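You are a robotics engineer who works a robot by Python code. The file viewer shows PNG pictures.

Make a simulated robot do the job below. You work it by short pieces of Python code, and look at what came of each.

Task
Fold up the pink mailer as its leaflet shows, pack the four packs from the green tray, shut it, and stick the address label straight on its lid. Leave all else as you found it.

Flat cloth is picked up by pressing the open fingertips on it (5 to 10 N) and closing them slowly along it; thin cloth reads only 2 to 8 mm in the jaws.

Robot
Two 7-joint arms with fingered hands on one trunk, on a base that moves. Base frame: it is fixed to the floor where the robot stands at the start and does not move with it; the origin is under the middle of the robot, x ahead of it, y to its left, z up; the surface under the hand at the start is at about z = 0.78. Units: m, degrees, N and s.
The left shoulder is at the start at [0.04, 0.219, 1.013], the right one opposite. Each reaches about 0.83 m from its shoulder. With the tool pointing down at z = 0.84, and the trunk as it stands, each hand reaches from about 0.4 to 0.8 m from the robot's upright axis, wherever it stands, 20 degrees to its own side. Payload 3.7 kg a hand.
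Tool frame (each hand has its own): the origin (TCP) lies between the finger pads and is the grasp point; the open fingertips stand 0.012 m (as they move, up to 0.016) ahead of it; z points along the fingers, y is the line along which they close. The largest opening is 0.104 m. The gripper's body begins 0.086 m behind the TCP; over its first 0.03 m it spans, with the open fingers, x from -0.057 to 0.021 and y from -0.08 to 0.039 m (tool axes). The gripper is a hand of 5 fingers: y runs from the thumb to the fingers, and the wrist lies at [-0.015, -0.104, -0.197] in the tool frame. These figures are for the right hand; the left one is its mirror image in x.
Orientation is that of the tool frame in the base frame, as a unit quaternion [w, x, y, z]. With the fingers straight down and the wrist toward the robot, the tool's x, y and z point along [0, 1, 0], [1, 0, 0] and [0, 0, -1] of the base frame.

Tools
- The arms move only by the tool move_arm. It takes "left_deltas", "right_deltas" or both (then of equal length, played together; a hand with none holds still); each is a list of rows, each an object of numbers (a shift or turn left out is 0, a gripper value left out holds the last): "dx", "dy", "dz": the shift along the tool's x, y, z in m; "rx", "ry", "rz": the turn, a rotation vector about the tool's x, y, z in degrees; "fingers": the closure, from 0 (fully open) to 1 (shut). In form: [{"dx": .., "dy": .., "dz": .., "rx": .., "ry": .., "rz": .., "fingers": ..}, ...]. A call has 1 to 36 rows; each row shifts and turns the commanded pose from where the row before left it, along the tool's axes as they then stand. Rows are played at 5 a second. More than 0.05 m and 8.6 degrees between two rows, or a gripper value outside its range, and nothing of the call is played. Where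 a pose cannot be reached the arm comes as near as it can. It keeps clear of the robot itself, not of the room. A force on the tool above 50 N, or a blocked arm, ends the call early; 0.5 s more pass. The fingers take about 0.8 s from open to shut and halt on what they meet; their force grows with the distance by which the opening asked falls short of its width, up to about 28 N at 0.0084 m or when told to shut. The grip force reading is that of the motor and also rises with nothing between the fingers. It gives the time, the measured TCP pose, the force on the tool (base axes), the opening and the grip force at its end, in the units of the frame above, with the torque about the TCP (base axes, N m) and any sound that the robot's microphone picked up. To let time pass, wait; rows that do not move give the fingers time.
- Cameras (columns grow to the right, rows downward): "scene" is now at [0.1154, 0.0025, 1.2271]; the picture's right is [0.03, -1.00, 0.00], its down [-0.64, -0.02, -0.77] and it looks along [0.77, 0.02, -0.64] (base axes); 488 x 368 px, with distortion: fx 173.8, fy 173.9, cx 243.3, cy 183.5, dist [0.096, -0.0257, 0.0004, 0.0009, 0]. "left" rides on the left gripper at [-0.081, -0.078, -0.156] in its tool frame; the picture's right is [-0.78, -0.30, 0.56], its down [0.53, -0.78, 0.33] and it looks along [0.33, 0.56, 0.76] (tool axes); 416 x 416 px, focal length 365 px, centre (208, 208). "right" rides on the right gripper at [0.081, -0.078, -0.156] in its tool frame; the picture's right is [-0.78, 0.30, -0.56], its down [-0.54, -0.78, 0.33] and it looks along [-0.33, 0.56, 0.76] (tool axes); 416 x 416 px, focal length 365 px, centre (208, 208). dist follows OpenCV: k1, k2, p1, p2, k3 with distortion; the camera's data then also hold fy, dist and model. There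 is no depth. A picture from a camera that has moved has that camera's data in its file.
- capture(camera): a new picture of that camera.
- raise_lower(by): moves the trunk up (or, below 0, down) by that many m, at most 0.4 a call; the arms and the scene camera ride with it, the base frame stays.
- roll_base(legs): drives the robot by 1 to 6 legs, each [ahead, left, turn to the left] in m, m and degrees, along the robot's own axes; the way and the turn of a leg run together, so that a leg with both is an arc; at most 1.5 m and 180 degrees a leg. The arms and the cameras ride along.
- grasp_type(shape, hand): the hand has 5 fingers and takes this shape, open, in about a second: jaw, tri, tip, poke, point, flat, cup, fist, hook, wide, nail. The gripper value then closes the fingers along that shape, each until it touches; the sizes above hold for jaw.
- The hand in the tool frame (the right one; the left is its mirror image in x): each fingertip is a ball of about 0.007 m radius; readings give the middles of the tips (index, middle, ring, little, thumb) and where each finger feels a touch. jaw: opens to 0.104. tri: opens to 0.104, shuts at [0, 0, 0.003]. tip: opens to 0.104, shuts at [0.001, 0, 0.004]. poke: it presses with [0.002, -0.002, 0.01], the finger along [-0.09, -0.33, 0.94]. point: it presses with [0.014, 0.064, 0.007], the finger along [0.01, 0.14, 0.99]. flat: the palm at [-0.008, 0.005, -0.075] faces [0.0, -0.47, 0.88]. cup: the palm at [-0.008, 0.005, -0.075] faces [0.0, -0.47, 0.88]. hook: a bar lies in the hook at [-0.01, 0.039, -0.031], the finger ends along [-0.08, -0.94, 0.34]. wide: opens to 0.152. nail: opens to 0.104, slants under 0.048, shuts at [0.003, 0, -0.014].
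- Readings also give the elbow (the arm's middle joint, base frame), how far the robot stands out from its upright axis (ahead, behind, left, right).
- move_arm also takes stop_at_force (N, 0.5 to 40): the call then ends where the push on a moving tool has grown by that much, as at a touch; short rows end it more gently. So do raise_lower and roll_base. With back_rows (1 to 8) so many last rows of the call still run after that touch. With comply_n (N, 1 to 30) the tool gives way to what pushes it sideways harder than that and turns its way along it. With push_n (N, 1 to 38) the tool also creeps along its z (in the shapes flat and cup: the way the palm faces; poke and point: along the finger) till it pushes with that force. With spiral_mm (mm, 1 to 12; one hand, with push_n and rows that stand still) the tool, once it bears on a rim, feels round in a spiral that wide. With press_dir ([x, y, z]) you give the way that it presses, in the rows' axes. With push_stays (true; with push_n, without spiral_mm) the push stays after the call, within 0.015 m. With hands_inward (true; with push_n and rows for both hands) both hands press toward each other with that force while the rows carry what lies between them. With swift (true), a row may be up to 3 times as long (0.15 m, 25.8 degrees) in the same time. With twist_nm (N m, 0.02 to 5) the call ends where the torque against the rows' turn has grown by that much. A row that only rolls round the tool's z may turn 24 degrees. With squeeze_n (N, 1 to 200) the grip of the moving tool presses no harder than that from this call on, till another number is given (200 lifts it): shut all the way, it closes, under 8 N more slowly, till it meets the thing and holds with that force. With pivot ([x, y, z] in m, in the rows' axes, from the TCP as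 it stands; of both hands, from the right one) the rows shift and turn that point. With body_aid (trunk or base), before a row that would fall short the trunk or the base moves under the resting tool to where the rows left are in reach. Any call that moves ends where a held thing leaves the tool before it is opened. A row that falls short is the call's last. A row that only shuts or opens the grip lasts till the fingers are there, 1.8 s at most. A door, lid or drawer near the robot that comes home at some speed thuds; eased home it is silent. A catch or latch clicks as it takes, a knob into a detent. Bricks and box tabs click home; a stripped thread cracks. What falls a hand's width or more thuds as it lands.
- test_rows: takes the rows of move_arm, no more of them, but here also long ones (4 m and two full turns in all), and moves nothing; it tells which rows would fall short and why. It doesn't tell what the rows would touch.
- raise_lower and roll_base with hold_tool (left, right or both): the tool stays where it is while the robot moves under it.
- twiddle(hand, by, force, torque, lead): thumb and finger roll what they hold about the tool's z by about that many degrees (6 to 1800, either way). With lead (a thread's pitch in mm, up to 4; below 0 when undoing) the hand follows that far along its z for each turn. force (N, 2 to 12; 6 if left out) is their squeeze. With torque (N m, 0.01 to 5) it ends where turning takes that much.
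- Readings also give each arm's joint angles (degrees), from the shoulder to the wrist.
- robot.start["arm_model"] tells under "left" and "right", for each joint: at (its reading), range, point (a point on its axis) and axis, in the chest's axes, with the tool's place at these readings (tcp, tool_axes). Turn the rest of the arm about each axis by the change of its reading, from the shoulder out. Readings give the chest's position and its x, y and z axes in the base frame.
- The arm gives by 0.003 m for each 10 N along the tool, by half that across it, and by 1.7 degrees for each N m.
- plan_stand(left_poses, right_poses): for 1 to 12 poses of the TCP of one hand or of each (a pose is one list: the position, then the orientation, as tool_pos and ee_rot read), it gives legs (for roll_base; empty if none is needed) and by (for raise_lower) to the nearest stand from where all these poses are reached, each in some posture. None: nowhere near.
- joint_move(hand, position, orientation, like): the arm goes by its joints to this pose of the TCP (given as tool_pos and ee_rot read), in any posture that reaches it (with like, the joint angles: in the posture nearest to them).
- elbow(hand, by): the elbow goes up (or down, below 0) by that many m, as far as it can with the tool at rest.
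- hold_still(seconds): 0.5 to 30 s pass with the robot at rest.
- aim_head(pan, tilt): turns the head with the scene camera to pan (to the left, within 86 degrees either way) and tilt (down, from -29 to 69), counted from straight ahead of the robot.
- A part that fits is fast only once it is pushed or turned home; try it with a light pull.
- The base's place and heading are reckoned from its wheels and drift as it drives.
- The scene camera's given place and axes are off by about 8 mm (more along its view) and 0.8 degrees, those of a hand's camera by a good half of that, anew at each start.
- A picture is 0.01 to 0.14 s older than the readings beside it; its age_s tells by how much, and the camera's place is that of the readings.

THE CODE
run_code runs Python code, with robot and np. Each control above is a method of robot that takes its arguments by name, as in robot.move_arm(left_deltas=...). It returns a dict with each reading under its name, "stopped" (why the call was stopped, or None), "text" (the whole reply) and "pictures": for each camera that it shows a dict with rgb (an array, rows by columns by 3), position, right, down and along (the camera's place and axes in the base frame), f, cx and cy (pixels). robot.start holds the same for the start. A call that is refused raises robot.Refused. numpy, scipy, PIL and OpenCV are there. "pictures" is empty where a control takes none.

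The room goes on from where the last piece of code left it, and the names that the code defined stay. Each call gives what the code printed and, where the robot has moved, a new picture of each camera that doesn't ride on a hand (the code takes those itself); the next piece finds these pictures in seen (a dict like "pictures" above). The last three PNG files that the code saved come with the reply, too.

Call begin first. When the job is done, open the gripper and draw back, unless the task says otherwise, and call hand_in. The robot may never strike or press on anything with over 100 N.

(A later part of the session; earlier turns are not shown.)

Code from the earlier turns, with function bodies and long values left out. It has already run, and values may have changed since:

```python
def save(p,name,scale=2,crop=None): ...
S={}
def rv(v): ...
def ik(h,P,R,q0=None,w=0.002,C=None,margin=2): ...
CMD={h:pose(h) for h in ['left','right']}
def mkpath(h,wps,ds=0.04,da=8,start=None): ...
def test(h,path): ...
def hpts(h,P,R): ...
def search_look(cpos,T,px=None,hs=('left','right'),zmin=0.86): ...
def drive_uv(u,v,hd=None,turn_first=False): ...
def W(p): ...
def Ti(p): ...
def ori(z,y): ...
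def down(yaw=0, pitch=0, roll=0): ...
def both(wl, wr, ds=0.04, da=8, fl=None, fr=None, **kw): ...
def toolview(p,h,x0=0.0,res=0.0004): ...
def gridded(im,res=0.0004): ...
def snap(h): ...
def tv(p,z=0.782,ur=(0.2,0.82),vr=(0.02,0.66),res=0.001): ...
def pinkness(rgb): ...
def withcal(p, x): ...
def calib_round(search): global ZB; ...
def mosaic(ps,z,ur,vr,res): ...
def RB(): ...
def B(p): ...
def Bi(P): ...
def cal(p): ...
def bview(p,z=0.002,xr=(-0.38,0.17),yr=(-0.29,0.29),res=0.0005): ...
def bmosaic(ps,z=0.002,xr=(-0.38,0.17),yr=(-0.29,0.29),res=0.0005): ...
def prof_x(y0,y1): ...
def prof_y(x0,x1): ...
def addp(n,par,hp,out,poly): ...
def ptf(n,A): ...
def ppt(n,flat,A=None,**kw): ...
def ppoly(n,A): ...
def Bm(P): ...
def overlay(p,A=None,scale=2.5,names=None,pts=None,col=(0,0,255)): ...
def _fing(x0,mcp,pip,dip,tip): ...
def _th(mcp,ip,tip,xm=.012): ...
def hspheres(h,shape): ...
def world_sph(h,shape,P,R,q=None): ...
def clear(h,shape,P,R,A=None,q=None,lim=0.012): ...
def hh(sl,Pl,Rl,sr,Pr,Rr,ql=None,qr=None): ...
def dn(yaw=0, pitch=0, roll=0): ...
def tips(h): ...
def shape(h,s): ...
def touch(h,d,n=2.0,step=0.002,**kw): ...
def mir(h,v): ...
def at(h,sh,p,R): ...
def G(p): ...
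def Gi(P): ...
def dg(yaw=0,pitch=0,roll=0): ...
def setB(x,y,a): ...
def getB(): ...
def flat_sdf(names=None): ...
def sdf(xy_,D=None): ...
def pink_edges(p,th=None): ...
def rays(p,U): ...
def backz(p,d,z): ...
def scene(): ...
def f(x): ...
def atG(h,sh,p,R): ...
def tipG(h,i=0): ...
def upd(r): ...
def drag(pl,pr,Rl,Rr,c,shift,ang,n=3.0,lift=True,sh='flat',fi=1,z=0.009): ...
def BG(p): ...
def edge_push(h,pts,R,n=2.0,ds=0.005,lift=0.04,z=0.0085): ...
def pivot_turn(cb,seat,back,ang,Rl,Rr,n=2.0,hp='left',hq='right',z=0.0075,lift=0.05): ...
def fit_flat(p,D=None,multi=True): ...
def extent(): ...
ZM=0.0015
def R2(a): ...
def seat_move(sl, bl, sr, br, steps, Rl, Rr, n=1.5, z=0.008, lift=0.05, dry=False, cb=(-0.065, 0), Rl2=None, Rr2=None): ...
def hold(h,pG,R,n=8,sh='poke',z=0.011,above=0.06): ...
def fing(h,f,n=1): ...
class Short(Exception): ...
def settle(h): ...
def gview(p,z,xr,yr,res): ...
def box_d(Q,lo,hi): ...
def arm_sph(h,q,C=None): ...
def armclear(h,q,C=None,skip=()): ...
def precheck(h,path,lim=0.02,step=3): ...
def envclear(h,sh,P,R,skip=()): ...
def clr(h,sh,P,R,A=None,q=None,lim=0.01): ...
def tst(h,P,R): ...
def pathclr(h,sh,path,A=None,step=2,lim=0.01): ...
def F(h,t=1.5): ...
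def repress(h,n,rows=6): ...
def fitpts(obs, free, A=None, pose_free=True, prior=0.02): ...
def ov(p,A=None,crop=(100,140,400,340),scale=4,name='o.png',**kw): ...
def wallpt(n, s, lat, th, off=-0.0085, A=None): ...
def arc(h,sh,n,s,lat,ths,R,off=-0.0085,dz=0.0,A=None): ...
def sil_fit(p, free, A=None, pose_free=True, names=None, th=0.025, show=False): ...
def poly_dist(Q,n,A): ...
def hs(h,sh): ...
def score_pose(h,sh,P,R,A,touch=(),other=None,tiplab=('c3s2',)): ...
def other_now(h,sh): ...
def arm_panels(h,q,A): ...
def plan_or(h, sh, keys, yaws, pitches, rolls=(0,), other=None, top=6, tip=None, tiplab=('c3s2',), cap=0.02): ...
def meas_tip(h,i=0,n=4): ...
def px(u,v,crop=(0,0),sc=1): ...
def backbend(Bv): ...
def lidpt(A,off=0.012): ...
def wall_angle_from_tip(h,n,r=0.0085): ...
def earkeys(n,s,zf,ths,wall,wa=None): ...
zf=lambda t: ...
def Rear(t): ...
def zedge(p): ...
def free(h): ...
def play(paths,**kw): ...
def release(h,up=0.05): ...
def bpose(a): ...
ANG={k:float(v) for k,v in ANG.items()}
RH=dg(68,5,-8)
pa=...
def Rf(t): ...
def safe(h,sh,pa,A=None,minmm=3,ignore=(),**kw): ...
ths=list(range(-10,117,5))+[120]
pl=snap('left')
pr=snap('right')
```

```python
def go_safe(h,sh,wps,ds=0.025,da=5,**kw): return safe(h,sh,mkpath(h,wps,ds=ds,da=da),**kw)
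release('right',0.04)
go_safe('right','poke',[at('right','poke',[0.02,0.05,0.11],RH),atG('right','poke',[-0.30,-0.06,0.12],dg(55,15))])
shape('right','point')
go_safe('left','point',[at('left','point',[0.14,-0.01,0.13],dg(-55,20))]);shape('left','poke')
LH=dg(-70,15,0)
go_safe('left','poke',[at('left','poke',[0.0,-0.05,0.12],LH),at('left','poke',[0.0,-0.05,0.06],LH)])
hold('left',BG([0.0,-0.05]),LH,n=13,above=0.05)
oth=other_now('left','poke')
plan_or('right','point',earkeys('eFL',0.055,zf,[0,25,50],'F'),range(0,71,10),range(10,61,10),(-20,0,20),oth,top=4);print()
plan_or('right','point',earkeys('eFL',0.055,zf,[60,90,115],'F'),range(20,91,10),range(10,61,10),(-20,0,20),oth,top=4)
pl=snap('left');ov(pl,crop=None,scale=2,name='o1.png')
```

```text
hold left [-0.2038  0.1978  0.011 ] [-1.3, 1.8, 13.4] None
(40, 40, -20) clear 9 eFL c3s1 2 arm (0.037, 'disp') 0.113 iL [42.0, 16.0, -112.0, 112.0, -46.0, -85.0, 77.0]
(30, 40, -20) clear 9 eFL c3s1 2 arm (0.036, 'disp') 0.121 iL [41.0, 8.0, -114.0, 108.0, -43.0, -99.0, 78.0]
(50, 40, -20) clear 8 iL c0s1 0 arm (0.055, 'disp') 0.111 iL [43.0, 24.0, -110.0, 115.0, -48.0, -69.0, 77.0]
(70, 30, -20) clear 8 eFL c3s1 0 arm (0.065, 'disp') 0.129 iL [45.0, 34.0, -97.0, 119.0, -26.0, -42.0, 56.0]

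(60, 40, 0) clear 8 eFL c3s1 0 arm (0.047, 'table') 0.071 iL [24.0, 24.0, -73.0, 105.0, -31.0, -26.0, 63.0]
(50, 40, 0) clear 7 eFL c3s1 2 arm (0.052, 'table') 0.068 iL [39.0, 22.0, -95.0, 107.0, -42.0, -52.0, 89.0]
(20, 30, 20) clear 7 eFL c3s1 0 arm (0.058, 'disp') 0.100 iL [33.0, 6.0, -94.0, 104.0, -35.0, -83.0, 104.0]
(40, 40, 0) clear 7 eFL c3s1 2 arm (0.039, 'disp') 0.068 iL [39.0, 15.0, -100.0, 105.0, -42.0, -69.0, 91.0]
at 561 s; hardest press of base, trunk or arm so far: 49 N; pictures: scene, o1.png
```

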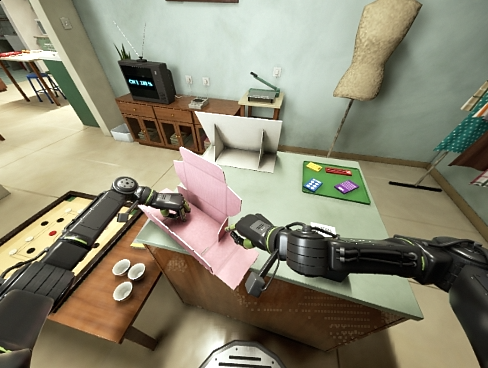

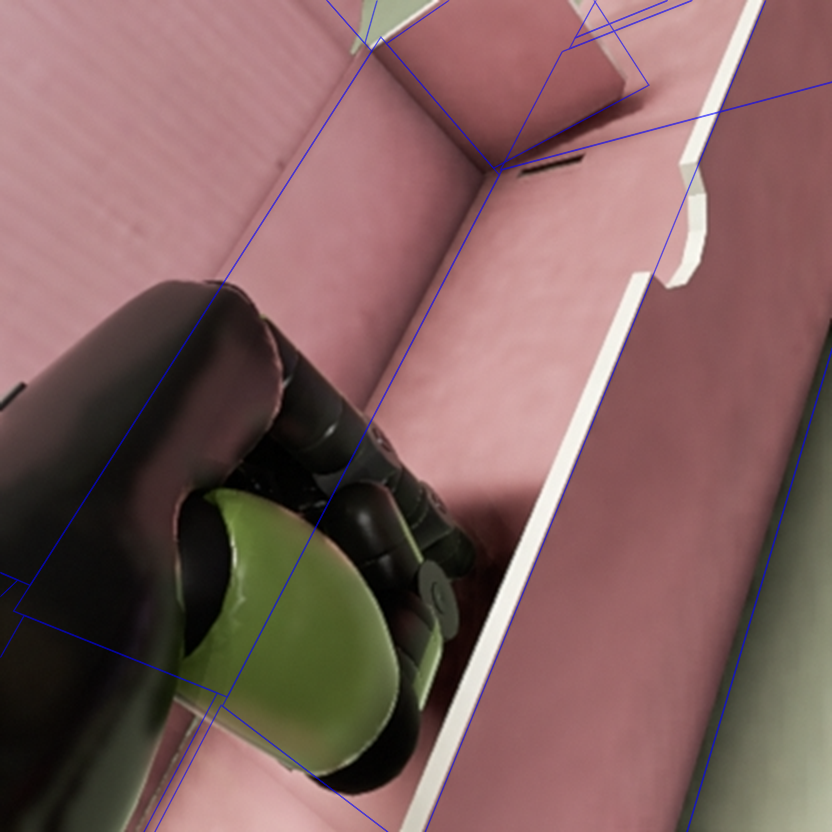

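```python
def Rear(t): return dg(np.interp(t,[0,60,120],[45,48,54]),38,np.interp(t,[0,60,120],[-18,-8,0]))
go_safe('right','point',[at('right','point',[0.115,0.19,0.10],dg(50,28,-10)),at('right','point',[0.105,0.17,0.02],Rear(0))],ds=0.02)
ths=list(range(0,116,5));ks=earkeys('eFL',0.055,zf,ths,'F')
play({'right':mkpath('right',[at('right','point',k[0],Rear(t)) for k,t in zip(ks,ths)],ds=0.008)},stop_at_force=3.5,quiet=True);print(S['stopped'],Bi(tips('right')[0]).round(4),F('right'),S.get('right_touch'))
p1=snap('right');ov(p1,dict(ANG,eFL=115),crop=None,scale=1.6,name='o1.png')
ths=[100,90,75,60];ks=earkeys('eFL',0.055,lambda t:0.038,ths,'F')
play({'right':mkpath('right',[at('right','point',k[0],Rear(t)) for k,t in zip(ks,ths)],ds=0.01)},quiet=True)
go_safe('right','point',[at('right','point',[0.03,0.19,0.06],dg(54,30)),at('right','point',[0.04,0.17,0.12],dg(54,5))],A=dict(ANG,eFL=80))
p2=snap('right');ov(p2,dict(ANG,eFL=80),crop=None,scale=2,name='o2.png')
```

```text
Traceback (most recent call last):
  File "code85", line 2, in go_safe
    def go_safe(h,sh,wps,ds=0.025,da=5,**kw): return safe(h,sh,mkpath(h,wps,ds=ds,da=da),**kw)
                                                     ~~~~^^^^^^^^^^^^^^^^^^^^^^^^^^^^^^^^^^^^^
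  File "code83", line 5, in safe
    return play({h:pa},quiet=True,**kw)
  File "code79", line 5, in play
    r=_play1(paths,**kw)
  File "code49", line 26, in play
    if not t.startswith('every row'): raise Short(h+' '+t[:400])
                                      ^^^^^^^^^^^^^^^^^^^^^^^^^^
Short: right right hand would fall short: row 6, 7, 8, 9, 10, 11, 12 (row 6: the arm would meet the robot's body; short by 0.012 m and 1.0 degrees; another posture of the arm reaches the last pose; with body_aid the robot looks for a place from which the rows are in reach)
right fingertips at the last pose, as now bent (base frame): [[0.329, 0.289, 0.797], [0.257, 0.233, 0.811], [0.259, 0.217, 0.818], [0.261,
at 561 s; hardest press of base, trunk or arm so far: 49 N; pictures: scene
```

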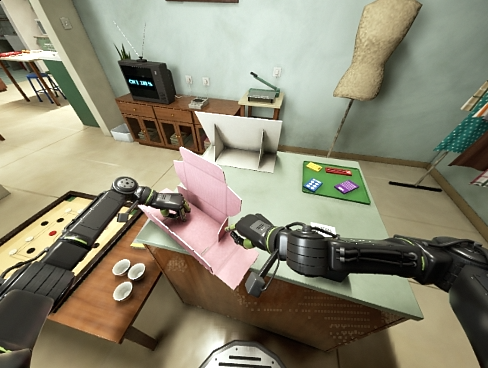

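```python
ths=list(range(0,116,5));ks=earkeys('eFL',0.055,zf,ths,'F')
for y0,p0_,r0 in [(60,35,-20),(70,30,-20),(70,35,-25),(60,25,-10),(75,38,-20)]:
    Rear=lambda t: dg(np.interp(t,[0,60,120],[y0,y0-3,60]),np.interp(t,[0,60,120],[p0_,37,38]),np.interp(t,[0,60,120],[r0,r0/2,0]))
    pa=mkpath('right',[at('right','point',[0.11,0.19,0.10],Rear(0)),at('right','point',[0.10,0.17,0.02],Rear(0))],ds=0.03,da=8)
    pb=[at('right','point',k[0],Rear(t)) for k,t in zip(ks,ths)][::2]
    c_=min(score_pose('right','point',*at('right','point',k[0],Rear(t)),k[1],k[2],oth) for k,t in zip(ks[::3],ths[::3]))
    print(y0,p0_,r0,c_,precheck('right',pa+pb)[0],test('right',pa+pb)[:110])
```

```text
60 35 -20 (np.float64(0.007382762912296436), 'eFL', np.str_('c3s1')) (0.045, 'disp', 18) every row is in reach
right fingertips at the last pose, as now bent (base frame): [[0.438, 0.285, 0.816], [0.
70 30 -20 (np.float64(0.007494042631620753), 'eFL', np.str_('c3s1')) (0.045, 'disp', 17) every row is in reach
right fingertips at the last pose, as now bent (base frame): [[0.438, 0.286, 0.816], [0.
70 35 -25 (np.float64(0.007433199564096207), 'eFL', np.str_('c3s1')) (0.045, 'disp', 19) every row is in reach
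right fingertips at the last pose, as now bent (base frame): [[0.438, 0.285, 0.816], [0.
60 25 -10 (np.float64(0.005022887735146411), 'eFL', np.str_('c3s0')) (0.046, 'disp', 19) every row is in reach
right fingertips at the last pose, as now bent (base frame): [[0.438, 0.286, 0.816], [0.
75 38 -20 (np.float64(0.007074139104827907), 'eFL', np.str_('c3s1')) (0.034, 'disp', 14) every row is in reach
right fingertips at the last pose, as now bent (base frame): [[0.438, 0.285, 0.816], [0.
at 561 s; hardest press of base, trunk or arm so far: 49 N; pictures: scene
```

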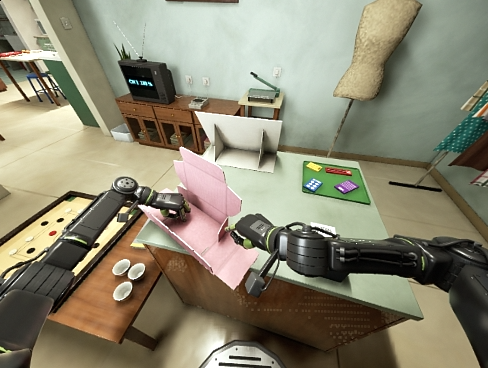

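```python
y0,p0_,r0=62,34,-20
go_safe('right','point',[at('right','point',[0.11,0.195,0.11],Rear(0)),at('right','point',[0.125,0.185,0.07],Rear(0)),at('right','point',[0.105,0.17,0.02],Rear(0))],ds=0.02)
play({'right':mkpath('right',[at('right','point',k[0],Rear(t)) for k,t in zip(ks,ths)],ds=0.008)},stop_at_force=3.5,quiet=True);print(S['stopped'],Bi(tips('right')[0]).round(4),F('right'),S.get('right_touch'))
p1=snap('right');ov(p1,dict(ANG,eFL=115),crop=None,scale=1.6,name='o1.png')
ths=[100,90,75,60];ks=earkeys('eFL',0.055,lambda t:0.038,ths,'F')
play({'right':mkpath('right',[at('right','point',k[0],Rear(t)) for k,t in zip(ks,ths)],ds=0.01)},quiet=True)
go_safe('right','point',[at('right','point',[0.03,0.19,0.06],dg(58,30)),at('right','point',[0.05,0.14,0.13],dg(58,0))],A=dict(ANG,eFL=80))
p2=snap('right');ov(p2,dict(ANG,eFL=80),crop=None,scale=2,name='o2.png')
```

```text
Traceback (most recent call last):
  File "code85", line 2, in go_safe
    def go_safe(h,sh,wps,ds=0.025,da=5,**kw): return safe(h,sh,mkpath(h,wps,ds=ds,da=da),**kw)
                                                     ~~~~^^^^^^^^^^^^^^^^^^^^^^^^^^^^^^^^^^^^^
  File "code83", line 5, in safe
    return play({h:pa},quiet=True,**kw)
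  File "code79", line 5, in play
    r=_play1(paths,**kw)
  File "code49", line 26, in play
    if not t.startswith('every row'): raise Short(h+' '+t[:400])
                                      ^^^^^^^^^^^^^^^^^^^^^^^^^^
Short: right right hand would fall short: row 6 (row 6: the arm would meet the robot's body; short by 0.005 m and 1.0 degrees; another posture of the arm reaches the last pose; with body_aid the robot looks for a place from which the rows are in reach)
right fingertips at the last pose, as now bent (base frame): [[0.33, 0.289, 0.797], [0.276, 0.217, 0.817], [0.282, 0.203, 0.825], [0.287, 0.194, 0.832], [0.296,
at 561 s; hardest press of base, trunk or arm so far: 49 N; pictures: scene
```

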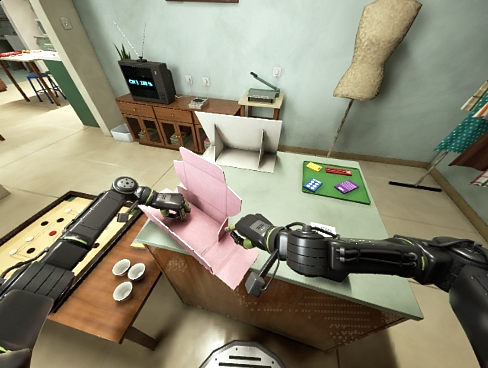

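```python
y0,p0_,r0=70,32,-20
go_safe('right','point',[at('right','point',[0.10,0.195,0.11],Rear(0)),at('right','point',[0.118,0.185,0.085],Rear(0)),at('right','point',[0.118,0.17,0.02],Rear(0))],ds=0.02)
play({'right':mkpath('right',[at('right','point',k[0],Rear(t)) for k,t in zip(ks,ths)],ds=0.008)},stop_at_force=3.5,quiet=True);print(S['stopped'],Bi(tips('right')[0]).round(4),F('right'),S.get('right_touch'))
p1=snap('right');ov(p1,dict(ANG,eFL=115),crop=None,scale=1.6,name='o1.png')
ths=[100,90,75,60];ks=earkeys('eFL',0.055,lambda t:0.038,ths,'F')
play({'right':mkpath('right',[at('right','point',k[0],Rear(t)) for k,t in zip(ks,ths)],ds=0.01)},quiet=True)
go_safe('right','point',[at('right','point',[0.03,0.19,0.06],dg(58,30)),at('right','point',[0.05,0.14,0.13],dg(58,0))],A=dict(ANG,eFL=80))
p2=snap('right');ov(p2,dict(ANG,eFL=80),crop=None,scale=2,name='o2.png')
```

```text
None [0.0226 0.0955 0.0425] [-0.67 -0.54 -0.9 ] [[0.0194, 0.0678, 0.0058], None, None, None, None]
at 579 s; hardest press of base, trunk or arm so far: 49 N; pictures: scene, o1.png, o2.png
```

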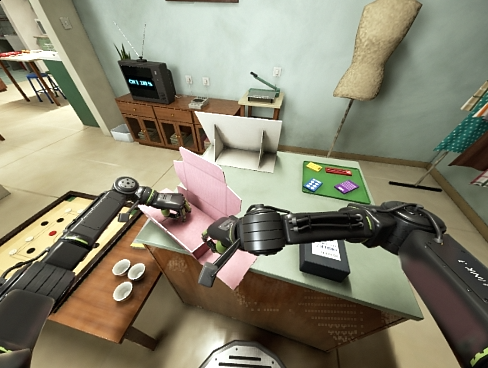

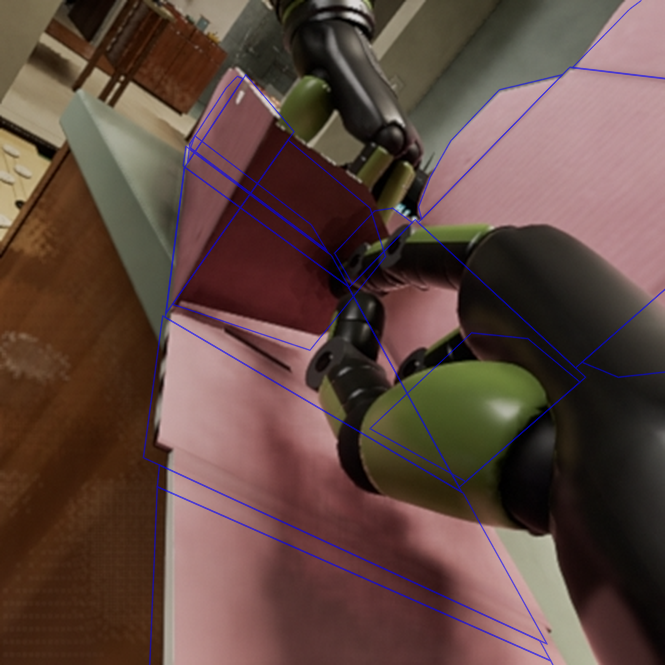

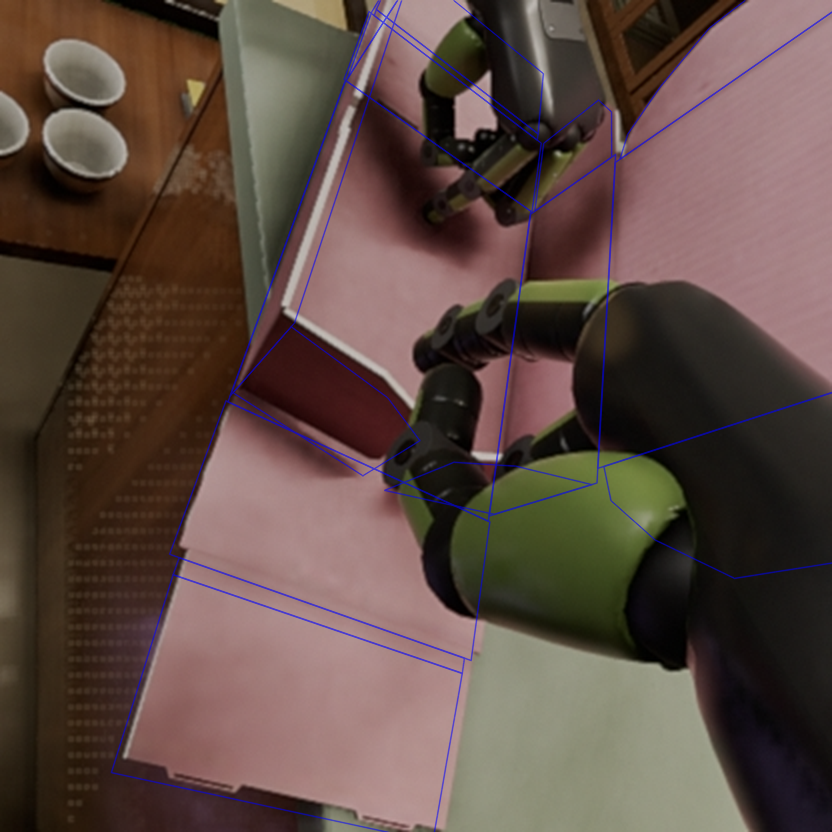

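```python
def FIT(obs,free,A=None,**kw):
    global ANG
    ANG={k:float(v) for k,v in fitpts(obs,free,A,**kw).items()}
r_=cal(p2);P2=lambda u,v:px(u,v,sc=2)
FIT([(r_,'iL',(.068,.263),P2(122,757)),(r_,'sL',(.075,.1865),P2(180,548)),(r_,'sL',(-.075,.1865),P2(481,653)),(r_,'F',(.1455,.112),P2(286,308)),(r_,'eFL',(.14,.158),P2(386,371)),(r_,'eFL',(.078,.182),P2(378,460)),(r_,'F',(.1455,-.011),P2(358,97)),(r_,'F',(.1455,.011),P2(348,124)),(r_,'B',(-.1455,-.112),P2(620,157)),(r_,'floor',(.074,.115),P2(236,396))],['F','eFL','B'],dict(ANG,eFL=85))
print([ (x,y,Gi(B([x,y,0])).round(3)) for x,y in [(0.05,0.24),(0.03,0.24),(0.05,0.175),(0.0,0.25)]])
oth=other_now('left','poke')
def sidekey(side,a,phi,d,lat):
    A=dict(ANG,**{'s'+side:a,'r'+side:phi/2,'i'+side:phi/2});t=1 if side=='L' else -1
    return ppt('i'+side,[lat,t*(0.1935+d),ZM-0.0085],A),A,('i'+side,)
for rng,lat in [([(0,0),(15,8)],0.05),([(35,15),(60,20)],0.03),([(90,25),(90,70),(90,110)],0.01)]:
    print(rng);plan_or('right','point',[sidekey('L',a,ph,0.05,lat) for a,ph in rng],range(30,91,10),range(10,71,10),(-20,0,20),oth,top=4)
```

```text
pose [-0.2174, 0.1543, 156.6675] {'F': np.float64(81.5), 'eFL': np.float64(82.2), 'B': np.float64(84.6)} res [0.9 1.7 2.4 1.  1.8 0.6 0.4 2.6 1.4 0.7]
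[(0.05, 0.24, array([-0.358, -0.046,  0.   ])), (0.03, 0.24, array([-0.34 , -0.054,  0.   ])), (0.05, 0.175, array([-0.333,  0.013,  0.   ])), (0.0, 0.25, array([-0.316, -0.075,  0.   ]))]
[(0, 0), (15, 8)]
(60, 10, 0) clear 3 iL c3s1 1 arm (0.076, 'table') 0.188 iL [50.0, 39.0, -97.0, 137.0, 6.0, -63.0, 60.0]
(70, 10, 0) clear 3 iL c3s1 1 arm (0.068, 'table') 0.185 iL [54.0, 43.0, -96.0, 134.0, 17.0, -50.0, 48.0]
(50, 10, 0) clear 2 iL c3s1 1 arm (0.085, 'table') 0.186 iL [48.0, 34.0, -99.0, 138.0, -1.0, -77.0, 70.0]
(80, 10, 0) clear 2 iL c3s1 1 arm (0.046, 'disp') 0.177 iL [62.0, 45.0, -100.0, 129.0, 30.0, -38.0, 35.0]
[(35, 15), (60, 20)]
(50, 70, 20) clear 7 iL c3s1 0 arm (0.036, 'disp') 0.204 iL [56.0, 11.0, -133.0, 103.0, -67.0, -96.0, 141.0]
(60, 70, 20) clear 6 iL c3s1 0 arm (0.036, 'disp') 0.209 iL [63.0, 12.0, -140.0, 103.0, -68.0, -92.0, 151.0]
(40, 70, 20) clear 6 iL c3s1 0 arm (0.029, 'disp') 0.196 iL [52.0, 6.0, -131.0, 100.0, -62.0, -105.0, 134.0]
(70, 70, 20) clear 6 iL c3s1 0 arm (0.031, 'table') 0.211 iL [6.0, 26.0, -58.0, 101.0, 29.0, 24.0, 10.0]
[(90, 25), (90, 70), (90, 110)]
(30, 10, 0) clear 7 rL c0s1 2 arm (0.084, 'disp') 0.147 wL [62.0, 0.0, -93.0, 103.0, 16.0, -88.0, 84.0]
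(40, 10, 0) clear 7 iL c0s1 2 arm (0.083, 'disp') 0.138 wL [62.0, 6.0, -92.0, 106.0, 17.0, -79.0, 74.0]
(50, 10, 0) clear 7 iL c4s1 2 arm (0.085, 'disp') 0.114 wL [62.0, 11.0, -90.0, 106.0, 22.0, -68.0, 63.0]
(60, 10, 0) clear 6 iL c4s1 2 arm (0.091, 'disp') 0.089 wL [63.0, 15.0, -88.0, 105.0, 29.0, -58.0, 50.0]
at 579 s; hardest press of base, trunk or arm so far: 49 N; pictures: none, as the robot has not moved
```

```python
KS=[(0,0,.05,58,60),(15,8,.047,58,62),(35,15,.04,58,62),(60,20,.03,60,52),(80,24,.02,60,42),(90,28,.015,60,36),(90,45,.015,60,32)]
def sidepath(h,sh,side,KS,d=0.05,n=4,roll=0):
    out=[];keys=[]
    for a,b in zip(KS[:-1],KS[1:]):
        for t in np.arange(1,n+1)/n:
            k=np.array(a)*(1-t)+np.array(b)*t;p,A,tc=sidekey(side,k[0],k[1],d,k[2]);out.append(at(h,sh,p,dg(k[3],k[4],roll)));keys.append((A,tc))
    return out,keys
pb,keys=sidepath('right','point','L',KS)
for i in range(0,len(pb),4): print(i,score_pose('right','point',*pb[i],*keys[i],oth))
R0=dg(58,60)
wps=[at('right','point',[0.04,0.28,0.08],dg(58,20)),at('right','point',[0.07,0.295,0.035],dg(58,40)),at('right','point',[0.06,0.30,-0.025],R0),at('right','point',[0.05,0.243,-0.025],R0)]
pa=mkpath('right',wps,ds=0.025,da=6);print(pathclr('right','point',pa),precheck('right',pa+pb)[0],test('right',pa)[:200])
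```

```text
0 (np.float64(-0.0021308695573852045), 'iL', np.str_('c3s1'))
4 (np.float64(-0.00258526659810227), 'iL', np.str_('c3s1'))
8 (np.float64(0.004724619606294375), 'iL', np.str_('c3s1'))
12 (np.float64(0.009997549511316458), 'iL', np.str_('c3s1'))
16 (np.float64(0.013171811416191139), 'iL', np.str_('c3s1'))
20 (np.float64(0.015216965876339712), 'iL', np.str_('c3s1'))
{'iL': (2, 'c3s1', 16), 'table': (26, 'c2s0', 16)} (0.055, 'table', 17) right hand would fall short: row 5, 6 (row 5: joint 4 at its end (1 is at the shoulder); short by 0.026 m and 3.0 degrees; another posture of the arm reaches the last pose; with body_aid the robot loo
at 579 s; hardest press of base, trunk or arm so far: 49 N; pictures: scene
```

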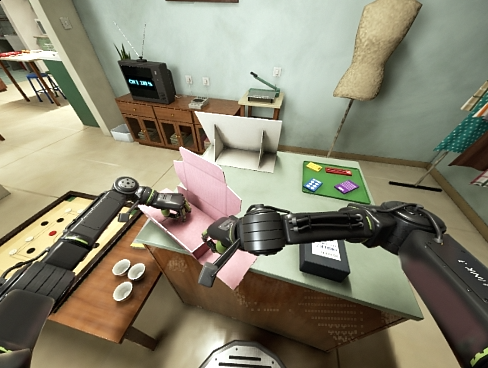

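```python
wps=[at('right','point',[0.045,0.20,0.04],dg(58,22)),at('right','point',[0.05,0.25,0.035],dg(58,35)),at('right','point',[0.065,0.295,0.025],dg(58,45)),at('right','point',[0.06,0.30,-0.029],R0),at('right','point',[0.05,0.243,-0.029],R0)]
go_safe('right','point',wps,da=6)
play({'right':mkpath('right',[at('right','point',[0.05,0.243,-0.008],R0)]+pb[:12],ds=0.01,da=3)},quiet=True);print(F('right'),S.get('right_touch'),S['left_ft_force'])
p1=snap('right');ov(p1,keys[11][0],crop=None,scale=2,name='o1.png');p2=snap('left');ov(p2,keys[11][0],crop=None,scale=2,name='o2.png')
```

```text
[-0.89 -0.82 -0.4 ] [[0.019, 0.0677, 0.0051], None, None, None, None] [-3.7, 3.2, 13.4]
at 591 s; hardest press of base, trunk or arm so far: 49 N; pictures: scene, o1.png, o2.png
```

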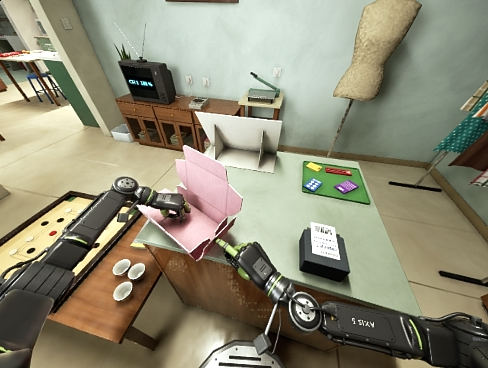

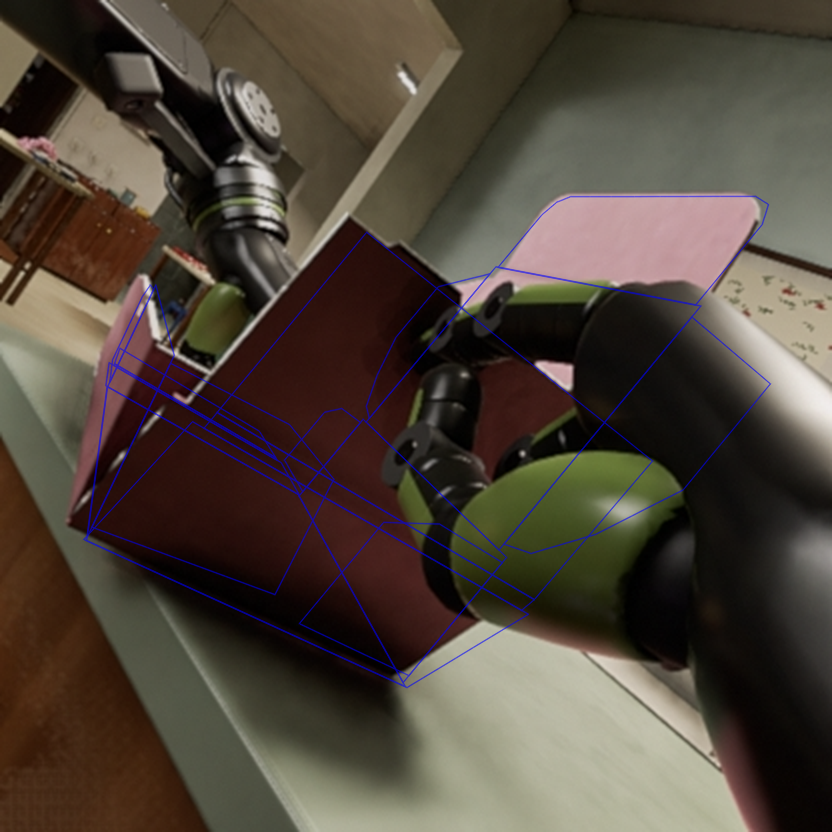

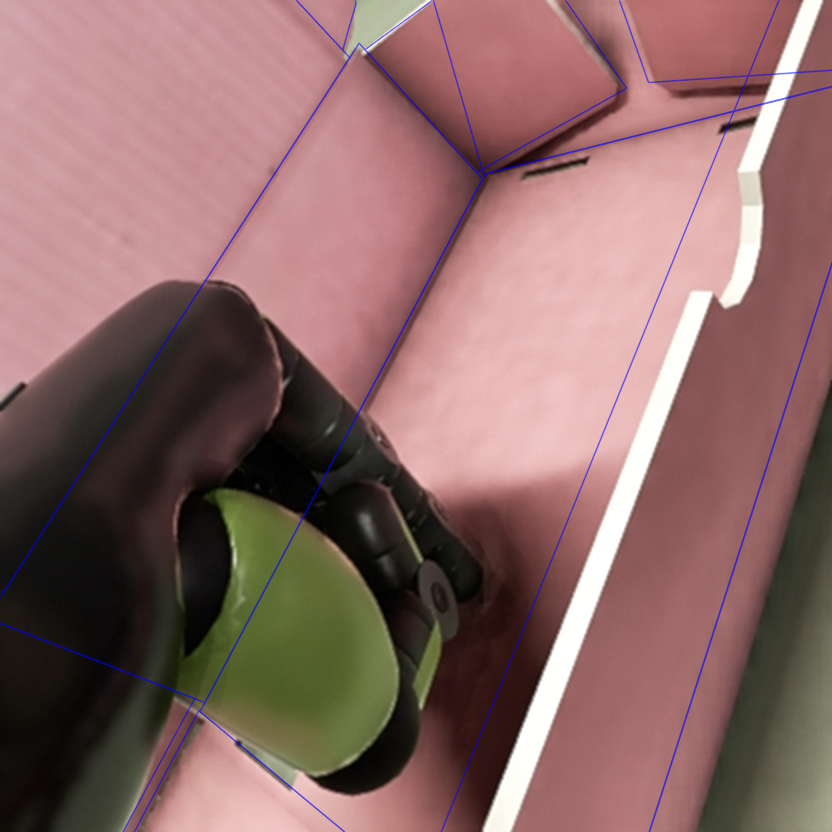

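```python
play({'right':mkpath('right',pb[12:],ds=0.008,da=3)},quiet=True,stop_at_force=6);print(S['stopped'],F('right'),S.get('right_touch'),S['left_ft_force'])
p1=snap('right');ov(p1,keys[-1][0],crop=None,scale=2,name='o1.png');p2=snap('left');ov(p2,keys[-1][0],crop=None,scale=2,name='o2.png');ps=scene();save(ps,'s.png',5,crop=(130,150,290,300))
```

```text
None [-0.19 -1.64  1.6 ] [[0.0187, 0.0688, 0.0052], None, None, None, None] [-2.9, -1.1, 12.4]
at 598 s; hardest press of base, trunk or arm so far: 49 N; pictures: scene, o1.png, o2.png, s.png
```

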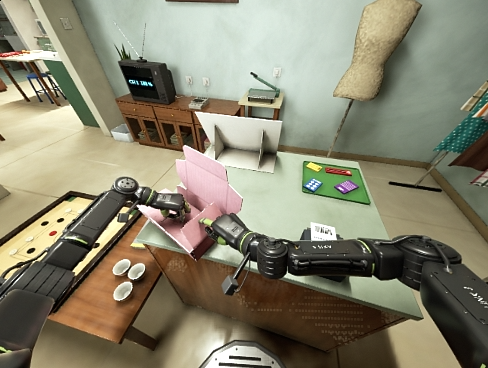

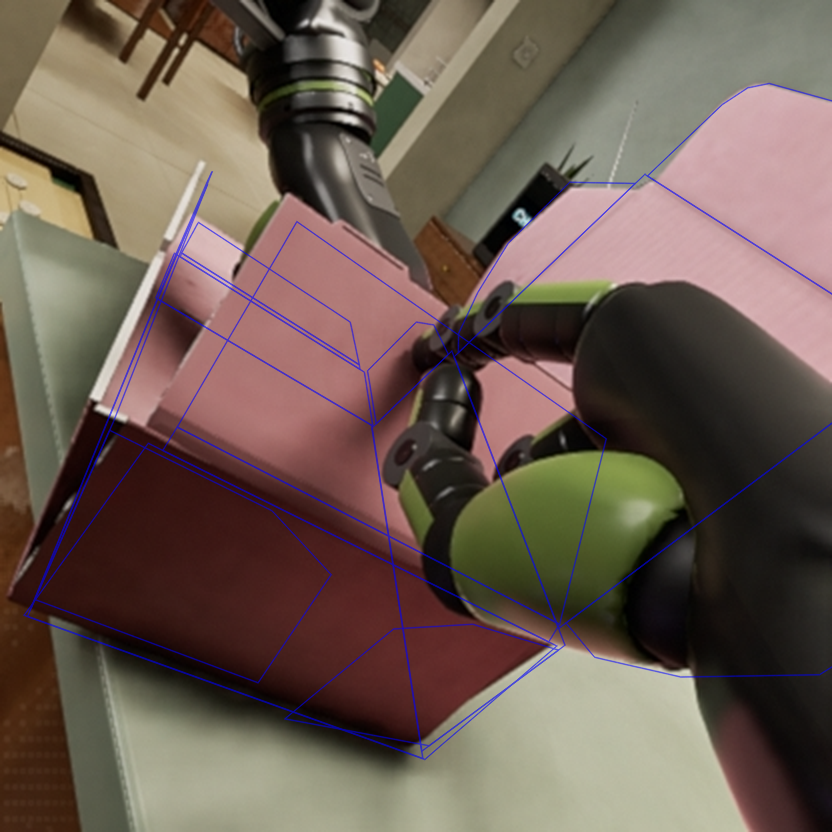

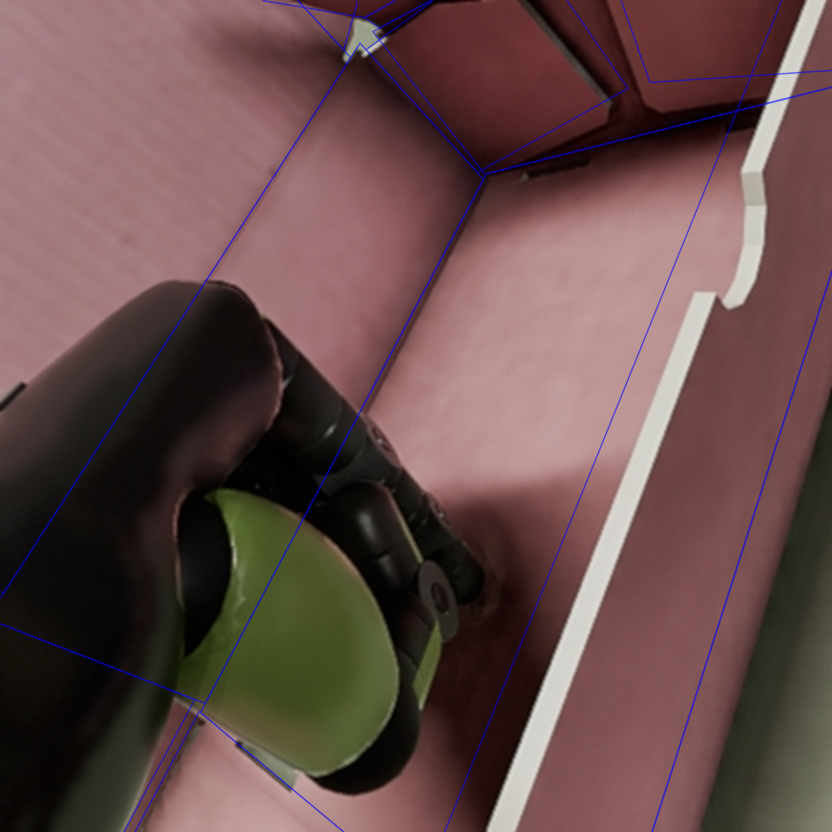

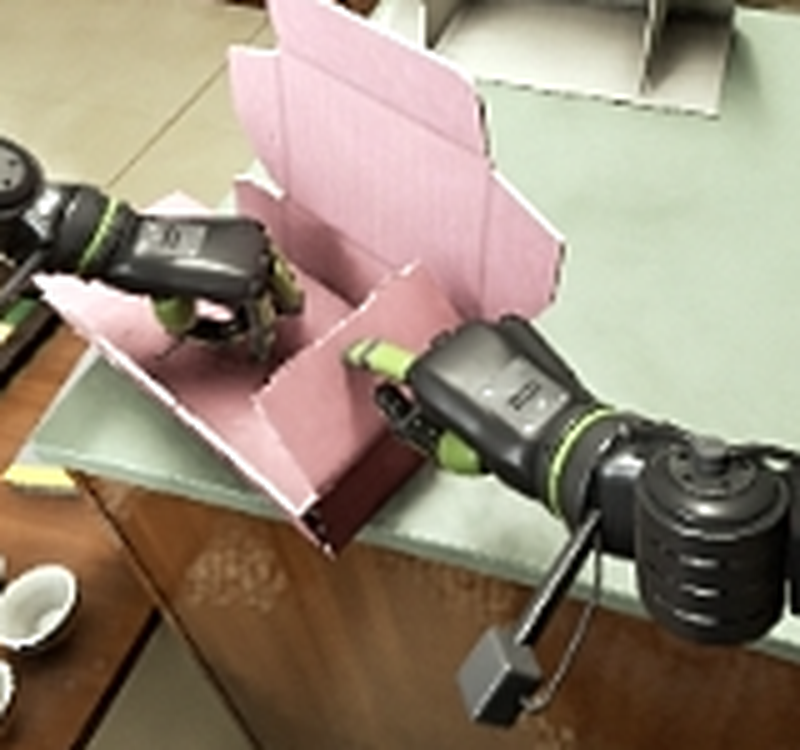

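```python
r_=cal(p1);l_=cal(p2)
FIT([(r_,'floor',(.075,.115),P2(11,597)),(r_,'floor',(-.075,.115),P2(415,742)),(r_,'sL',(-.075,.1865),P2(556,645)),(r_,'iL',(.068,.263),P2(290,193)),(r_,'F',(.1455,.112),P2(94,401)),(r_,'eFR',(.14,-.158),P2(203,163)),(r_,'lid',(-.2895,-.1045),P2(642,188)),
(l_,'floor',(-.039,.109),P2(557,169)),(l_,'F',(.1455,.011),P2(753,172)),(l_,'F',(.1455,-.011),P2(704,293)),(l_,'B',(-.1455,.112),P2(365,48))],['F','B','sL','rL','iL'],dict(ANG,sL=90,rL=22,iL=22,eFL=90,eBL=90))
KS=[(90,45,.015,60,32),(90,70,.01,58,20),(90,100,.01,56,8)]
pb,keys=sidepath('right','point','L',KS,n=6)
for i in range(0,len(pb),3): print(i,score_pose('right','point',*pb[i],*keys[i],oth))
play({'right':mkpath('right',pb,ds=0.008,da=3)},quiet=True,stop_at_force=8);print(S['stopped'],F('right'),S.get('right_touch'),S['left_ft_force'])
p1=snap('right');ov(p1,keys[-1][0],crop=None,scale=2,name='o1.png');p2=snap('left');ov(p2,keys[-1][0],crop=None,scale=2,name='o2.png')
```

```text
pose [-0.2214, 0.1601, 156.6164] {'F': np.float64(81.2), 'B': np.float64(81.9), 'sL': np.float64(85.4), 'rL': np.float64(33.9), 'iL': np.float64(6.3)} res [2.1 2.7 5.3 3.5 1.1 0.3 4.9 1.8 1.  0.2 2.3]
0 (np.float64(0.017369795537777125), 'iL', np.str_('c3s1'))
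3 (np.float64(0.01829060519119647), 'iL', np.str_('c3s1'))
6 (np.float64(0.019090932072663908), 'iL', np.str_('c3s1'))
9 (np.float64(0.019702202236500693), 'iL', np.str_('c3s1'))
None [0.16 0.16 2.2 ] [[0.0141, 0.0621, 0.0058], None, None, None, None] [-2.9, 2.1, 13.2]
at 604 s; hardest press of base, trunk or arm so far: 49 N; pictures: scene, o1.png, o2.png
```

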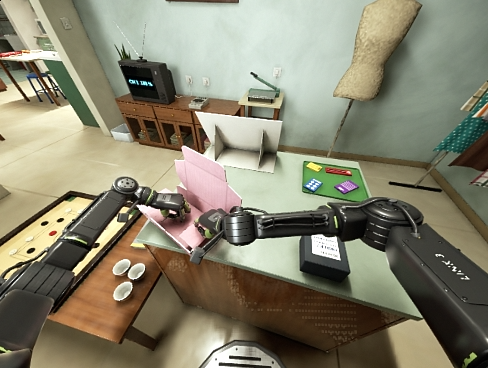

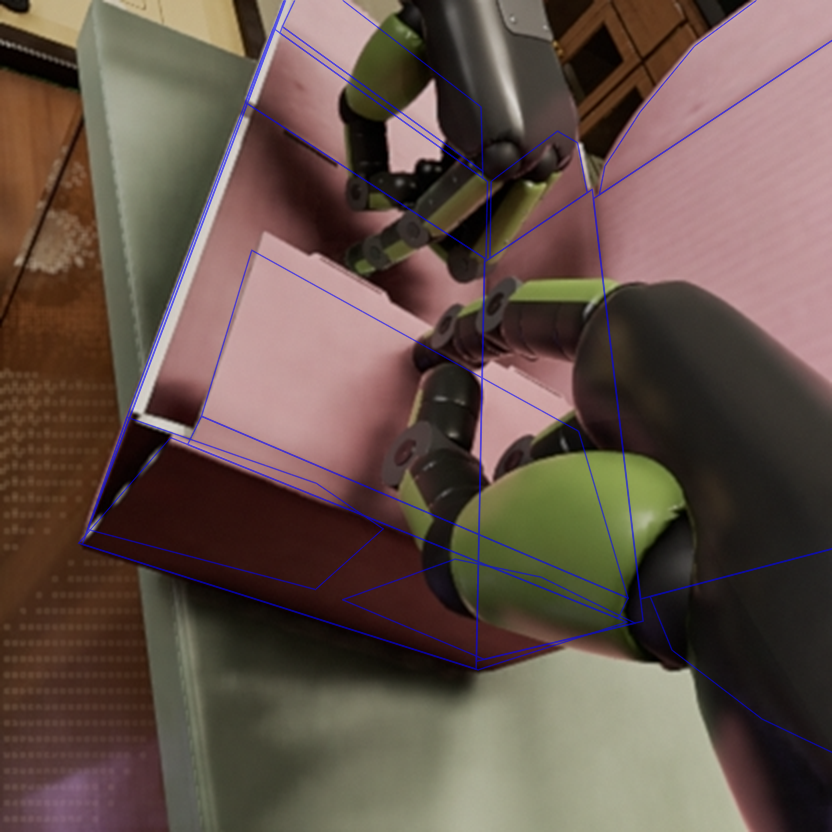

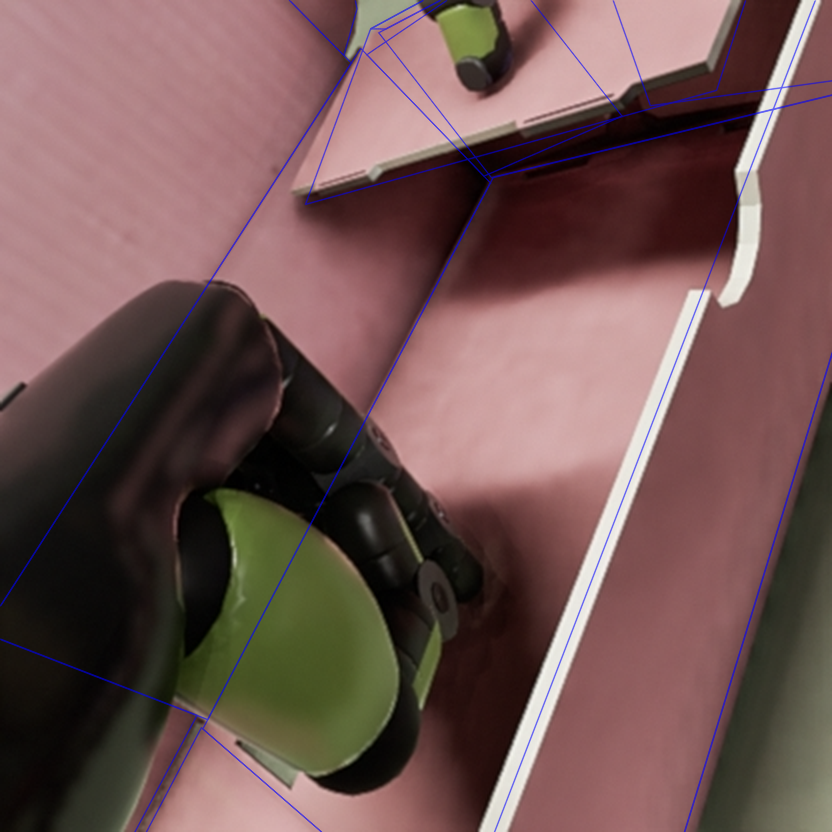

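```python
KS=[(90,100,.01,56,8),(90,60,.01,58,15),(80,45,.01,58,20),(62,40,.01,58,22),(48,35,.01,58,24)]
pb,keys=sidepath('right','point','L',KS,n=4)
play({'right':mkpath('right',pb,ds=0.012,da=4)},quiet=True);print(F('right'),S.get('right_touch'))
p1=snap('right');ov(p1,dict(ANG,sL=55,rL=40,iL=5),crop=None,scale=2,name='o1.png')
```

```text
[-0.92  0.22 -0.5 ] None
at 609 s; hardest press of base, trunk or arm so far: 49 N; pictures: scene, o1.png
```

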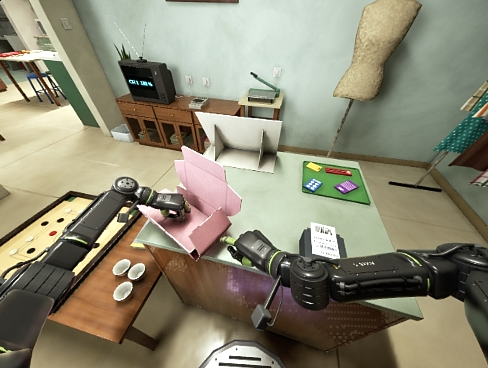

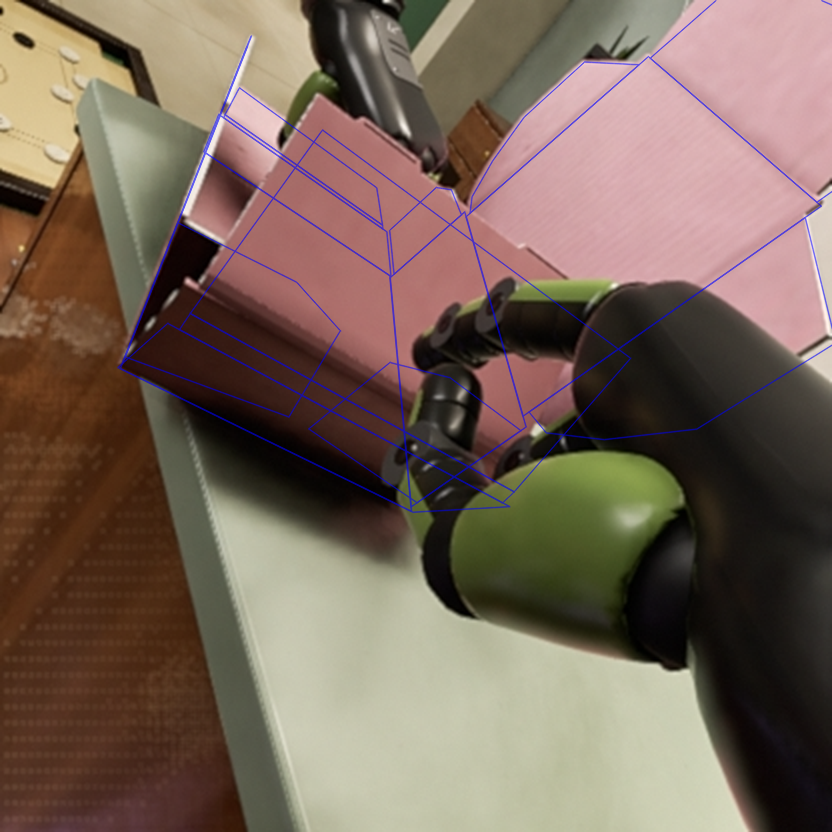

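```python
r_=cal(p1)
FIT([(r_,'floor',(.075,.115),P2(121,366)),(r_,'sL',(.075,.1865),P2(187,282)),(r_,'iL',(.068,.263),P2(318,94)),(r_,'iL',(-.024,.263),P2(520,246)),(r_,'F',(.1455,.112),P2(184,218)),(r_,'eFR',(.14,-.158),P2(250,38)),(r_,'lid',(-.2895,-.1045),P2(648,58)),(r_,'lid',(-.2895,.1045),P2(820,205)),(r_,'lid',(-.1455,-.1045),P2(470,212))],['F','B','sL','rL'],dict(ANG,sL=68,rL=35,iL=5))
go_safe('right','point',[at('right','point',[0.015,0.19,0.14],dg(60,24))])
shape('right','jaw');JT={}
for f in [0,0.15,0.3,0.45,0.6,0.75,0.9]:
    fing('right',f,2);a=[]
    for _ in range(3): upd(robot.hold_still(seconds=0.5));a.append(S['right_fingertips'])
    JT[f]=np.mean(a,0);print(f,S['right_finger_gap'],JT[f].round(4).tolist())
```

```text
pose [-0.2206, 0.1607, 156.5972] {'F': np.float64(81.8), 'B': np.float64(81.9), 'sL': np.float64(67.4), 'rL': np.float64(50.4)} res [0.9 0.8 1.3 0.7 1.1 1.6 0.8 0.4 2.8]
0 0.0984 [[0.006, 0.0563, 0.0034], [-0.0115, 0.0593, 0.004], [-0.0273, 0.0597, -0.0004], [-0.0432, 0.0563, -0.0189], [-0.0004, -0.0587, 0.0026]]
0.15 0.092 [[0.0065, 0.0512, 0.0039], [-0.0104, 0.0514, 0.004], [-0.0273, 0.0514, -0.0001], [-0.0431, 0.0518, -0.0159], [0.0002, -0.0531, 0.0044]]
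0.3 0.0723 [[0.0061, 0.0441, 0.0042], [-0.0112, 0.0437, 0.0047], [-0.0278, 0.0447, 0.0], [-0.0429, 0.0456, -0.0139], [0.0002, -0.0434, 0.0032]]
0.45 0.0568 [[0.0064, 0.0352, 0.0039], [-0.0108, 0.0359, 0.0035], [-0.0283, 0.0368, -0.0005], [-0.0416, 0.038, -0.0118], [-0.0003, -0.0369, 0.0033]]
0.6 0.0412 [[0.0061, 0.0282, 0.0042], [-0.0102, 0.0274, 0.0045], [-0.0271, 0.0289, 0.0002], [-0.0424, 0.031, -0.0121], [-0.0005, -0.0282, 0.0028]]
0.75 0.0277 [[0.0058, 0.021, 0.0046], [-0.011, 0.0207, 0.0039], [-0.0272, 0.0194, 0.0006], [-0.0425, 0.0231, -0.0116], [0.0003, -0.0204, 0.0017]]
0.9 0.01 [[0.0057, 0.0129, 0.004], [-0.0109, 0.0119, 0.0047], [-0.0279, 0.0134, 0.0001], [-0.043, 0.0151, -0.0125], [-0.0002, -0.0133, 0.0026]]
at 633 s; hardest press of base, trunk or arm so far: 49 N; pictures: scene
```

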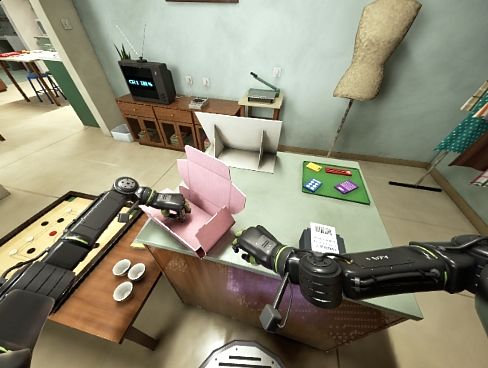

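```python
def rollA(side,a,phi):
    r=min(max(phi-5,0),90);return dict(ANG,**{'s'+side:a,'r'+side:r,'i'+side:phi-r})
def rollpose(h,side,a,phi,zt=None,pitch=None,dist=None,d=0.05,lat=0.02,dw=0.0):
    t=1 if side=='L' else -1;A=rollA(side,a,phi)
    Fc=ppt('i'+side,[lat,t*(0.1935+d),ZM-0.0085],A);inw=np.array([0,-t,0.])
    if pitch is None:
        T=np.array([lat,t*(0.115+0.0085),Fc[2] if zt is None else zt])+inw*dw
    else: T=Fc-dist*(inw*np.cos(np.radians(pitch))+np.array([0,0,np.sin(np.radians(pitch))]))
    y=Fc-T;half=np.linalg.norm(y)/2;y/=2*half;pt=np.degrees(np.arcsin(y[2]))
    R=dn(-90*t,pt);f=(0.0595-half)/0.052
    return (B((Fc+T)/2)-R@[0,0,0.0035],R),f,A,pt
ROLL=[dict(a=58,phi=50,pitch=38,dist=0.09),dict(a=67,phi=55,pitch=38,dist=0.09),dict(a=78,phi=56,pitch=38,dist=0.088),dict(a=89,phi=60,pitch=37,dist=0.082),dict(a=90,phi=75,zt=0.055),dict(a=90,phi=90,zt=0.055),dict(a=90,phi=105,zt=0.053),dict(a=90,phi=120,zt=0.05),dict(a=90,phi=135),dict(a=90,phi=150),dict(a=90,phi=165),dict(a=90,phi=178)]
def jawshape(f): return ('jaw0','jaw1',round(float(f),2))
TL=('c0s2','c1s2','c2s2','c3s2','c4s2')
oth=other_now('left','poke');q=S['right_joint angles'];RP=[]
for k in ROLL:
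    ps_,f,A,pt=rollpose('right','L',**k);RP.append((ps_,f,A));q,e1_,_=ik('right',*ps_,q0=q,w=0.02);c_=score_pose('right',jawshape(f),*ps_,A,('iL','sL'),oth,TL)
    print(k['a'],k['phi'],'f %.2f pitch %.0f'%(f,pt),'clear %.0f'%(c_[0]*1000),c_[1],c_[2],round(e1_,3),armclear('right',q),'%.3f'%arm_panels('right',q,A)[0])
```

```text
58 50 f 0.28 pitch 38 clear 11 iL c1s1 0.0 (0.083, 'disp') 0.190
67 55 f 0.28 pitch 38 clear 15 iL c1s1 0.0 (0.08, 'disp') 0.169
78 56 f 0.30 pitch 38 clear 17 iL c1s1 0.0 (0.076, 'disp') 0.148
89 60 f 0.36 pitch 37 clear 16 rL c4s2 0.0 (0.072, 'disp') 0.124
90 75 f 0.43 pitch 34 clear 3 eFL c4s2 0.0 (0.074, 'disp') 0.111
90 90 f 0.46 pitch 22 clear 3 eFL c4s2 0.0 (0.114, 'disp') 0.094
90 105 f 0.49 pitch 13 clear 3 eFL c4s2 0.0 (0.136, 'table') 0.083
90 120 f 0.54 pitch 5 clear 1 rL c4s1 0.0 (0.131, 'table') 0.077
90 135 f 0.60 pitch 0 clear 1 rL c4s1 0.0 (0.122, 'table') 0.073
90 150 f 0.68 pitch 0 clear 3 eFL c4s2 0.0 (0.112, 'table') 0.070
90 165 f 0.79 pitch 0 clear 2 eFL c4s2 0.0 (0.105, 'table') 0.069
90 178 f 0.90 pitch 0 clear 2 eFL c4s2 0.0 (0.102, 'table') 0.070
at 633 s; hardest press of base, trunk or arm so far: 49 N; pictures: none, as the robot has not moved
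```

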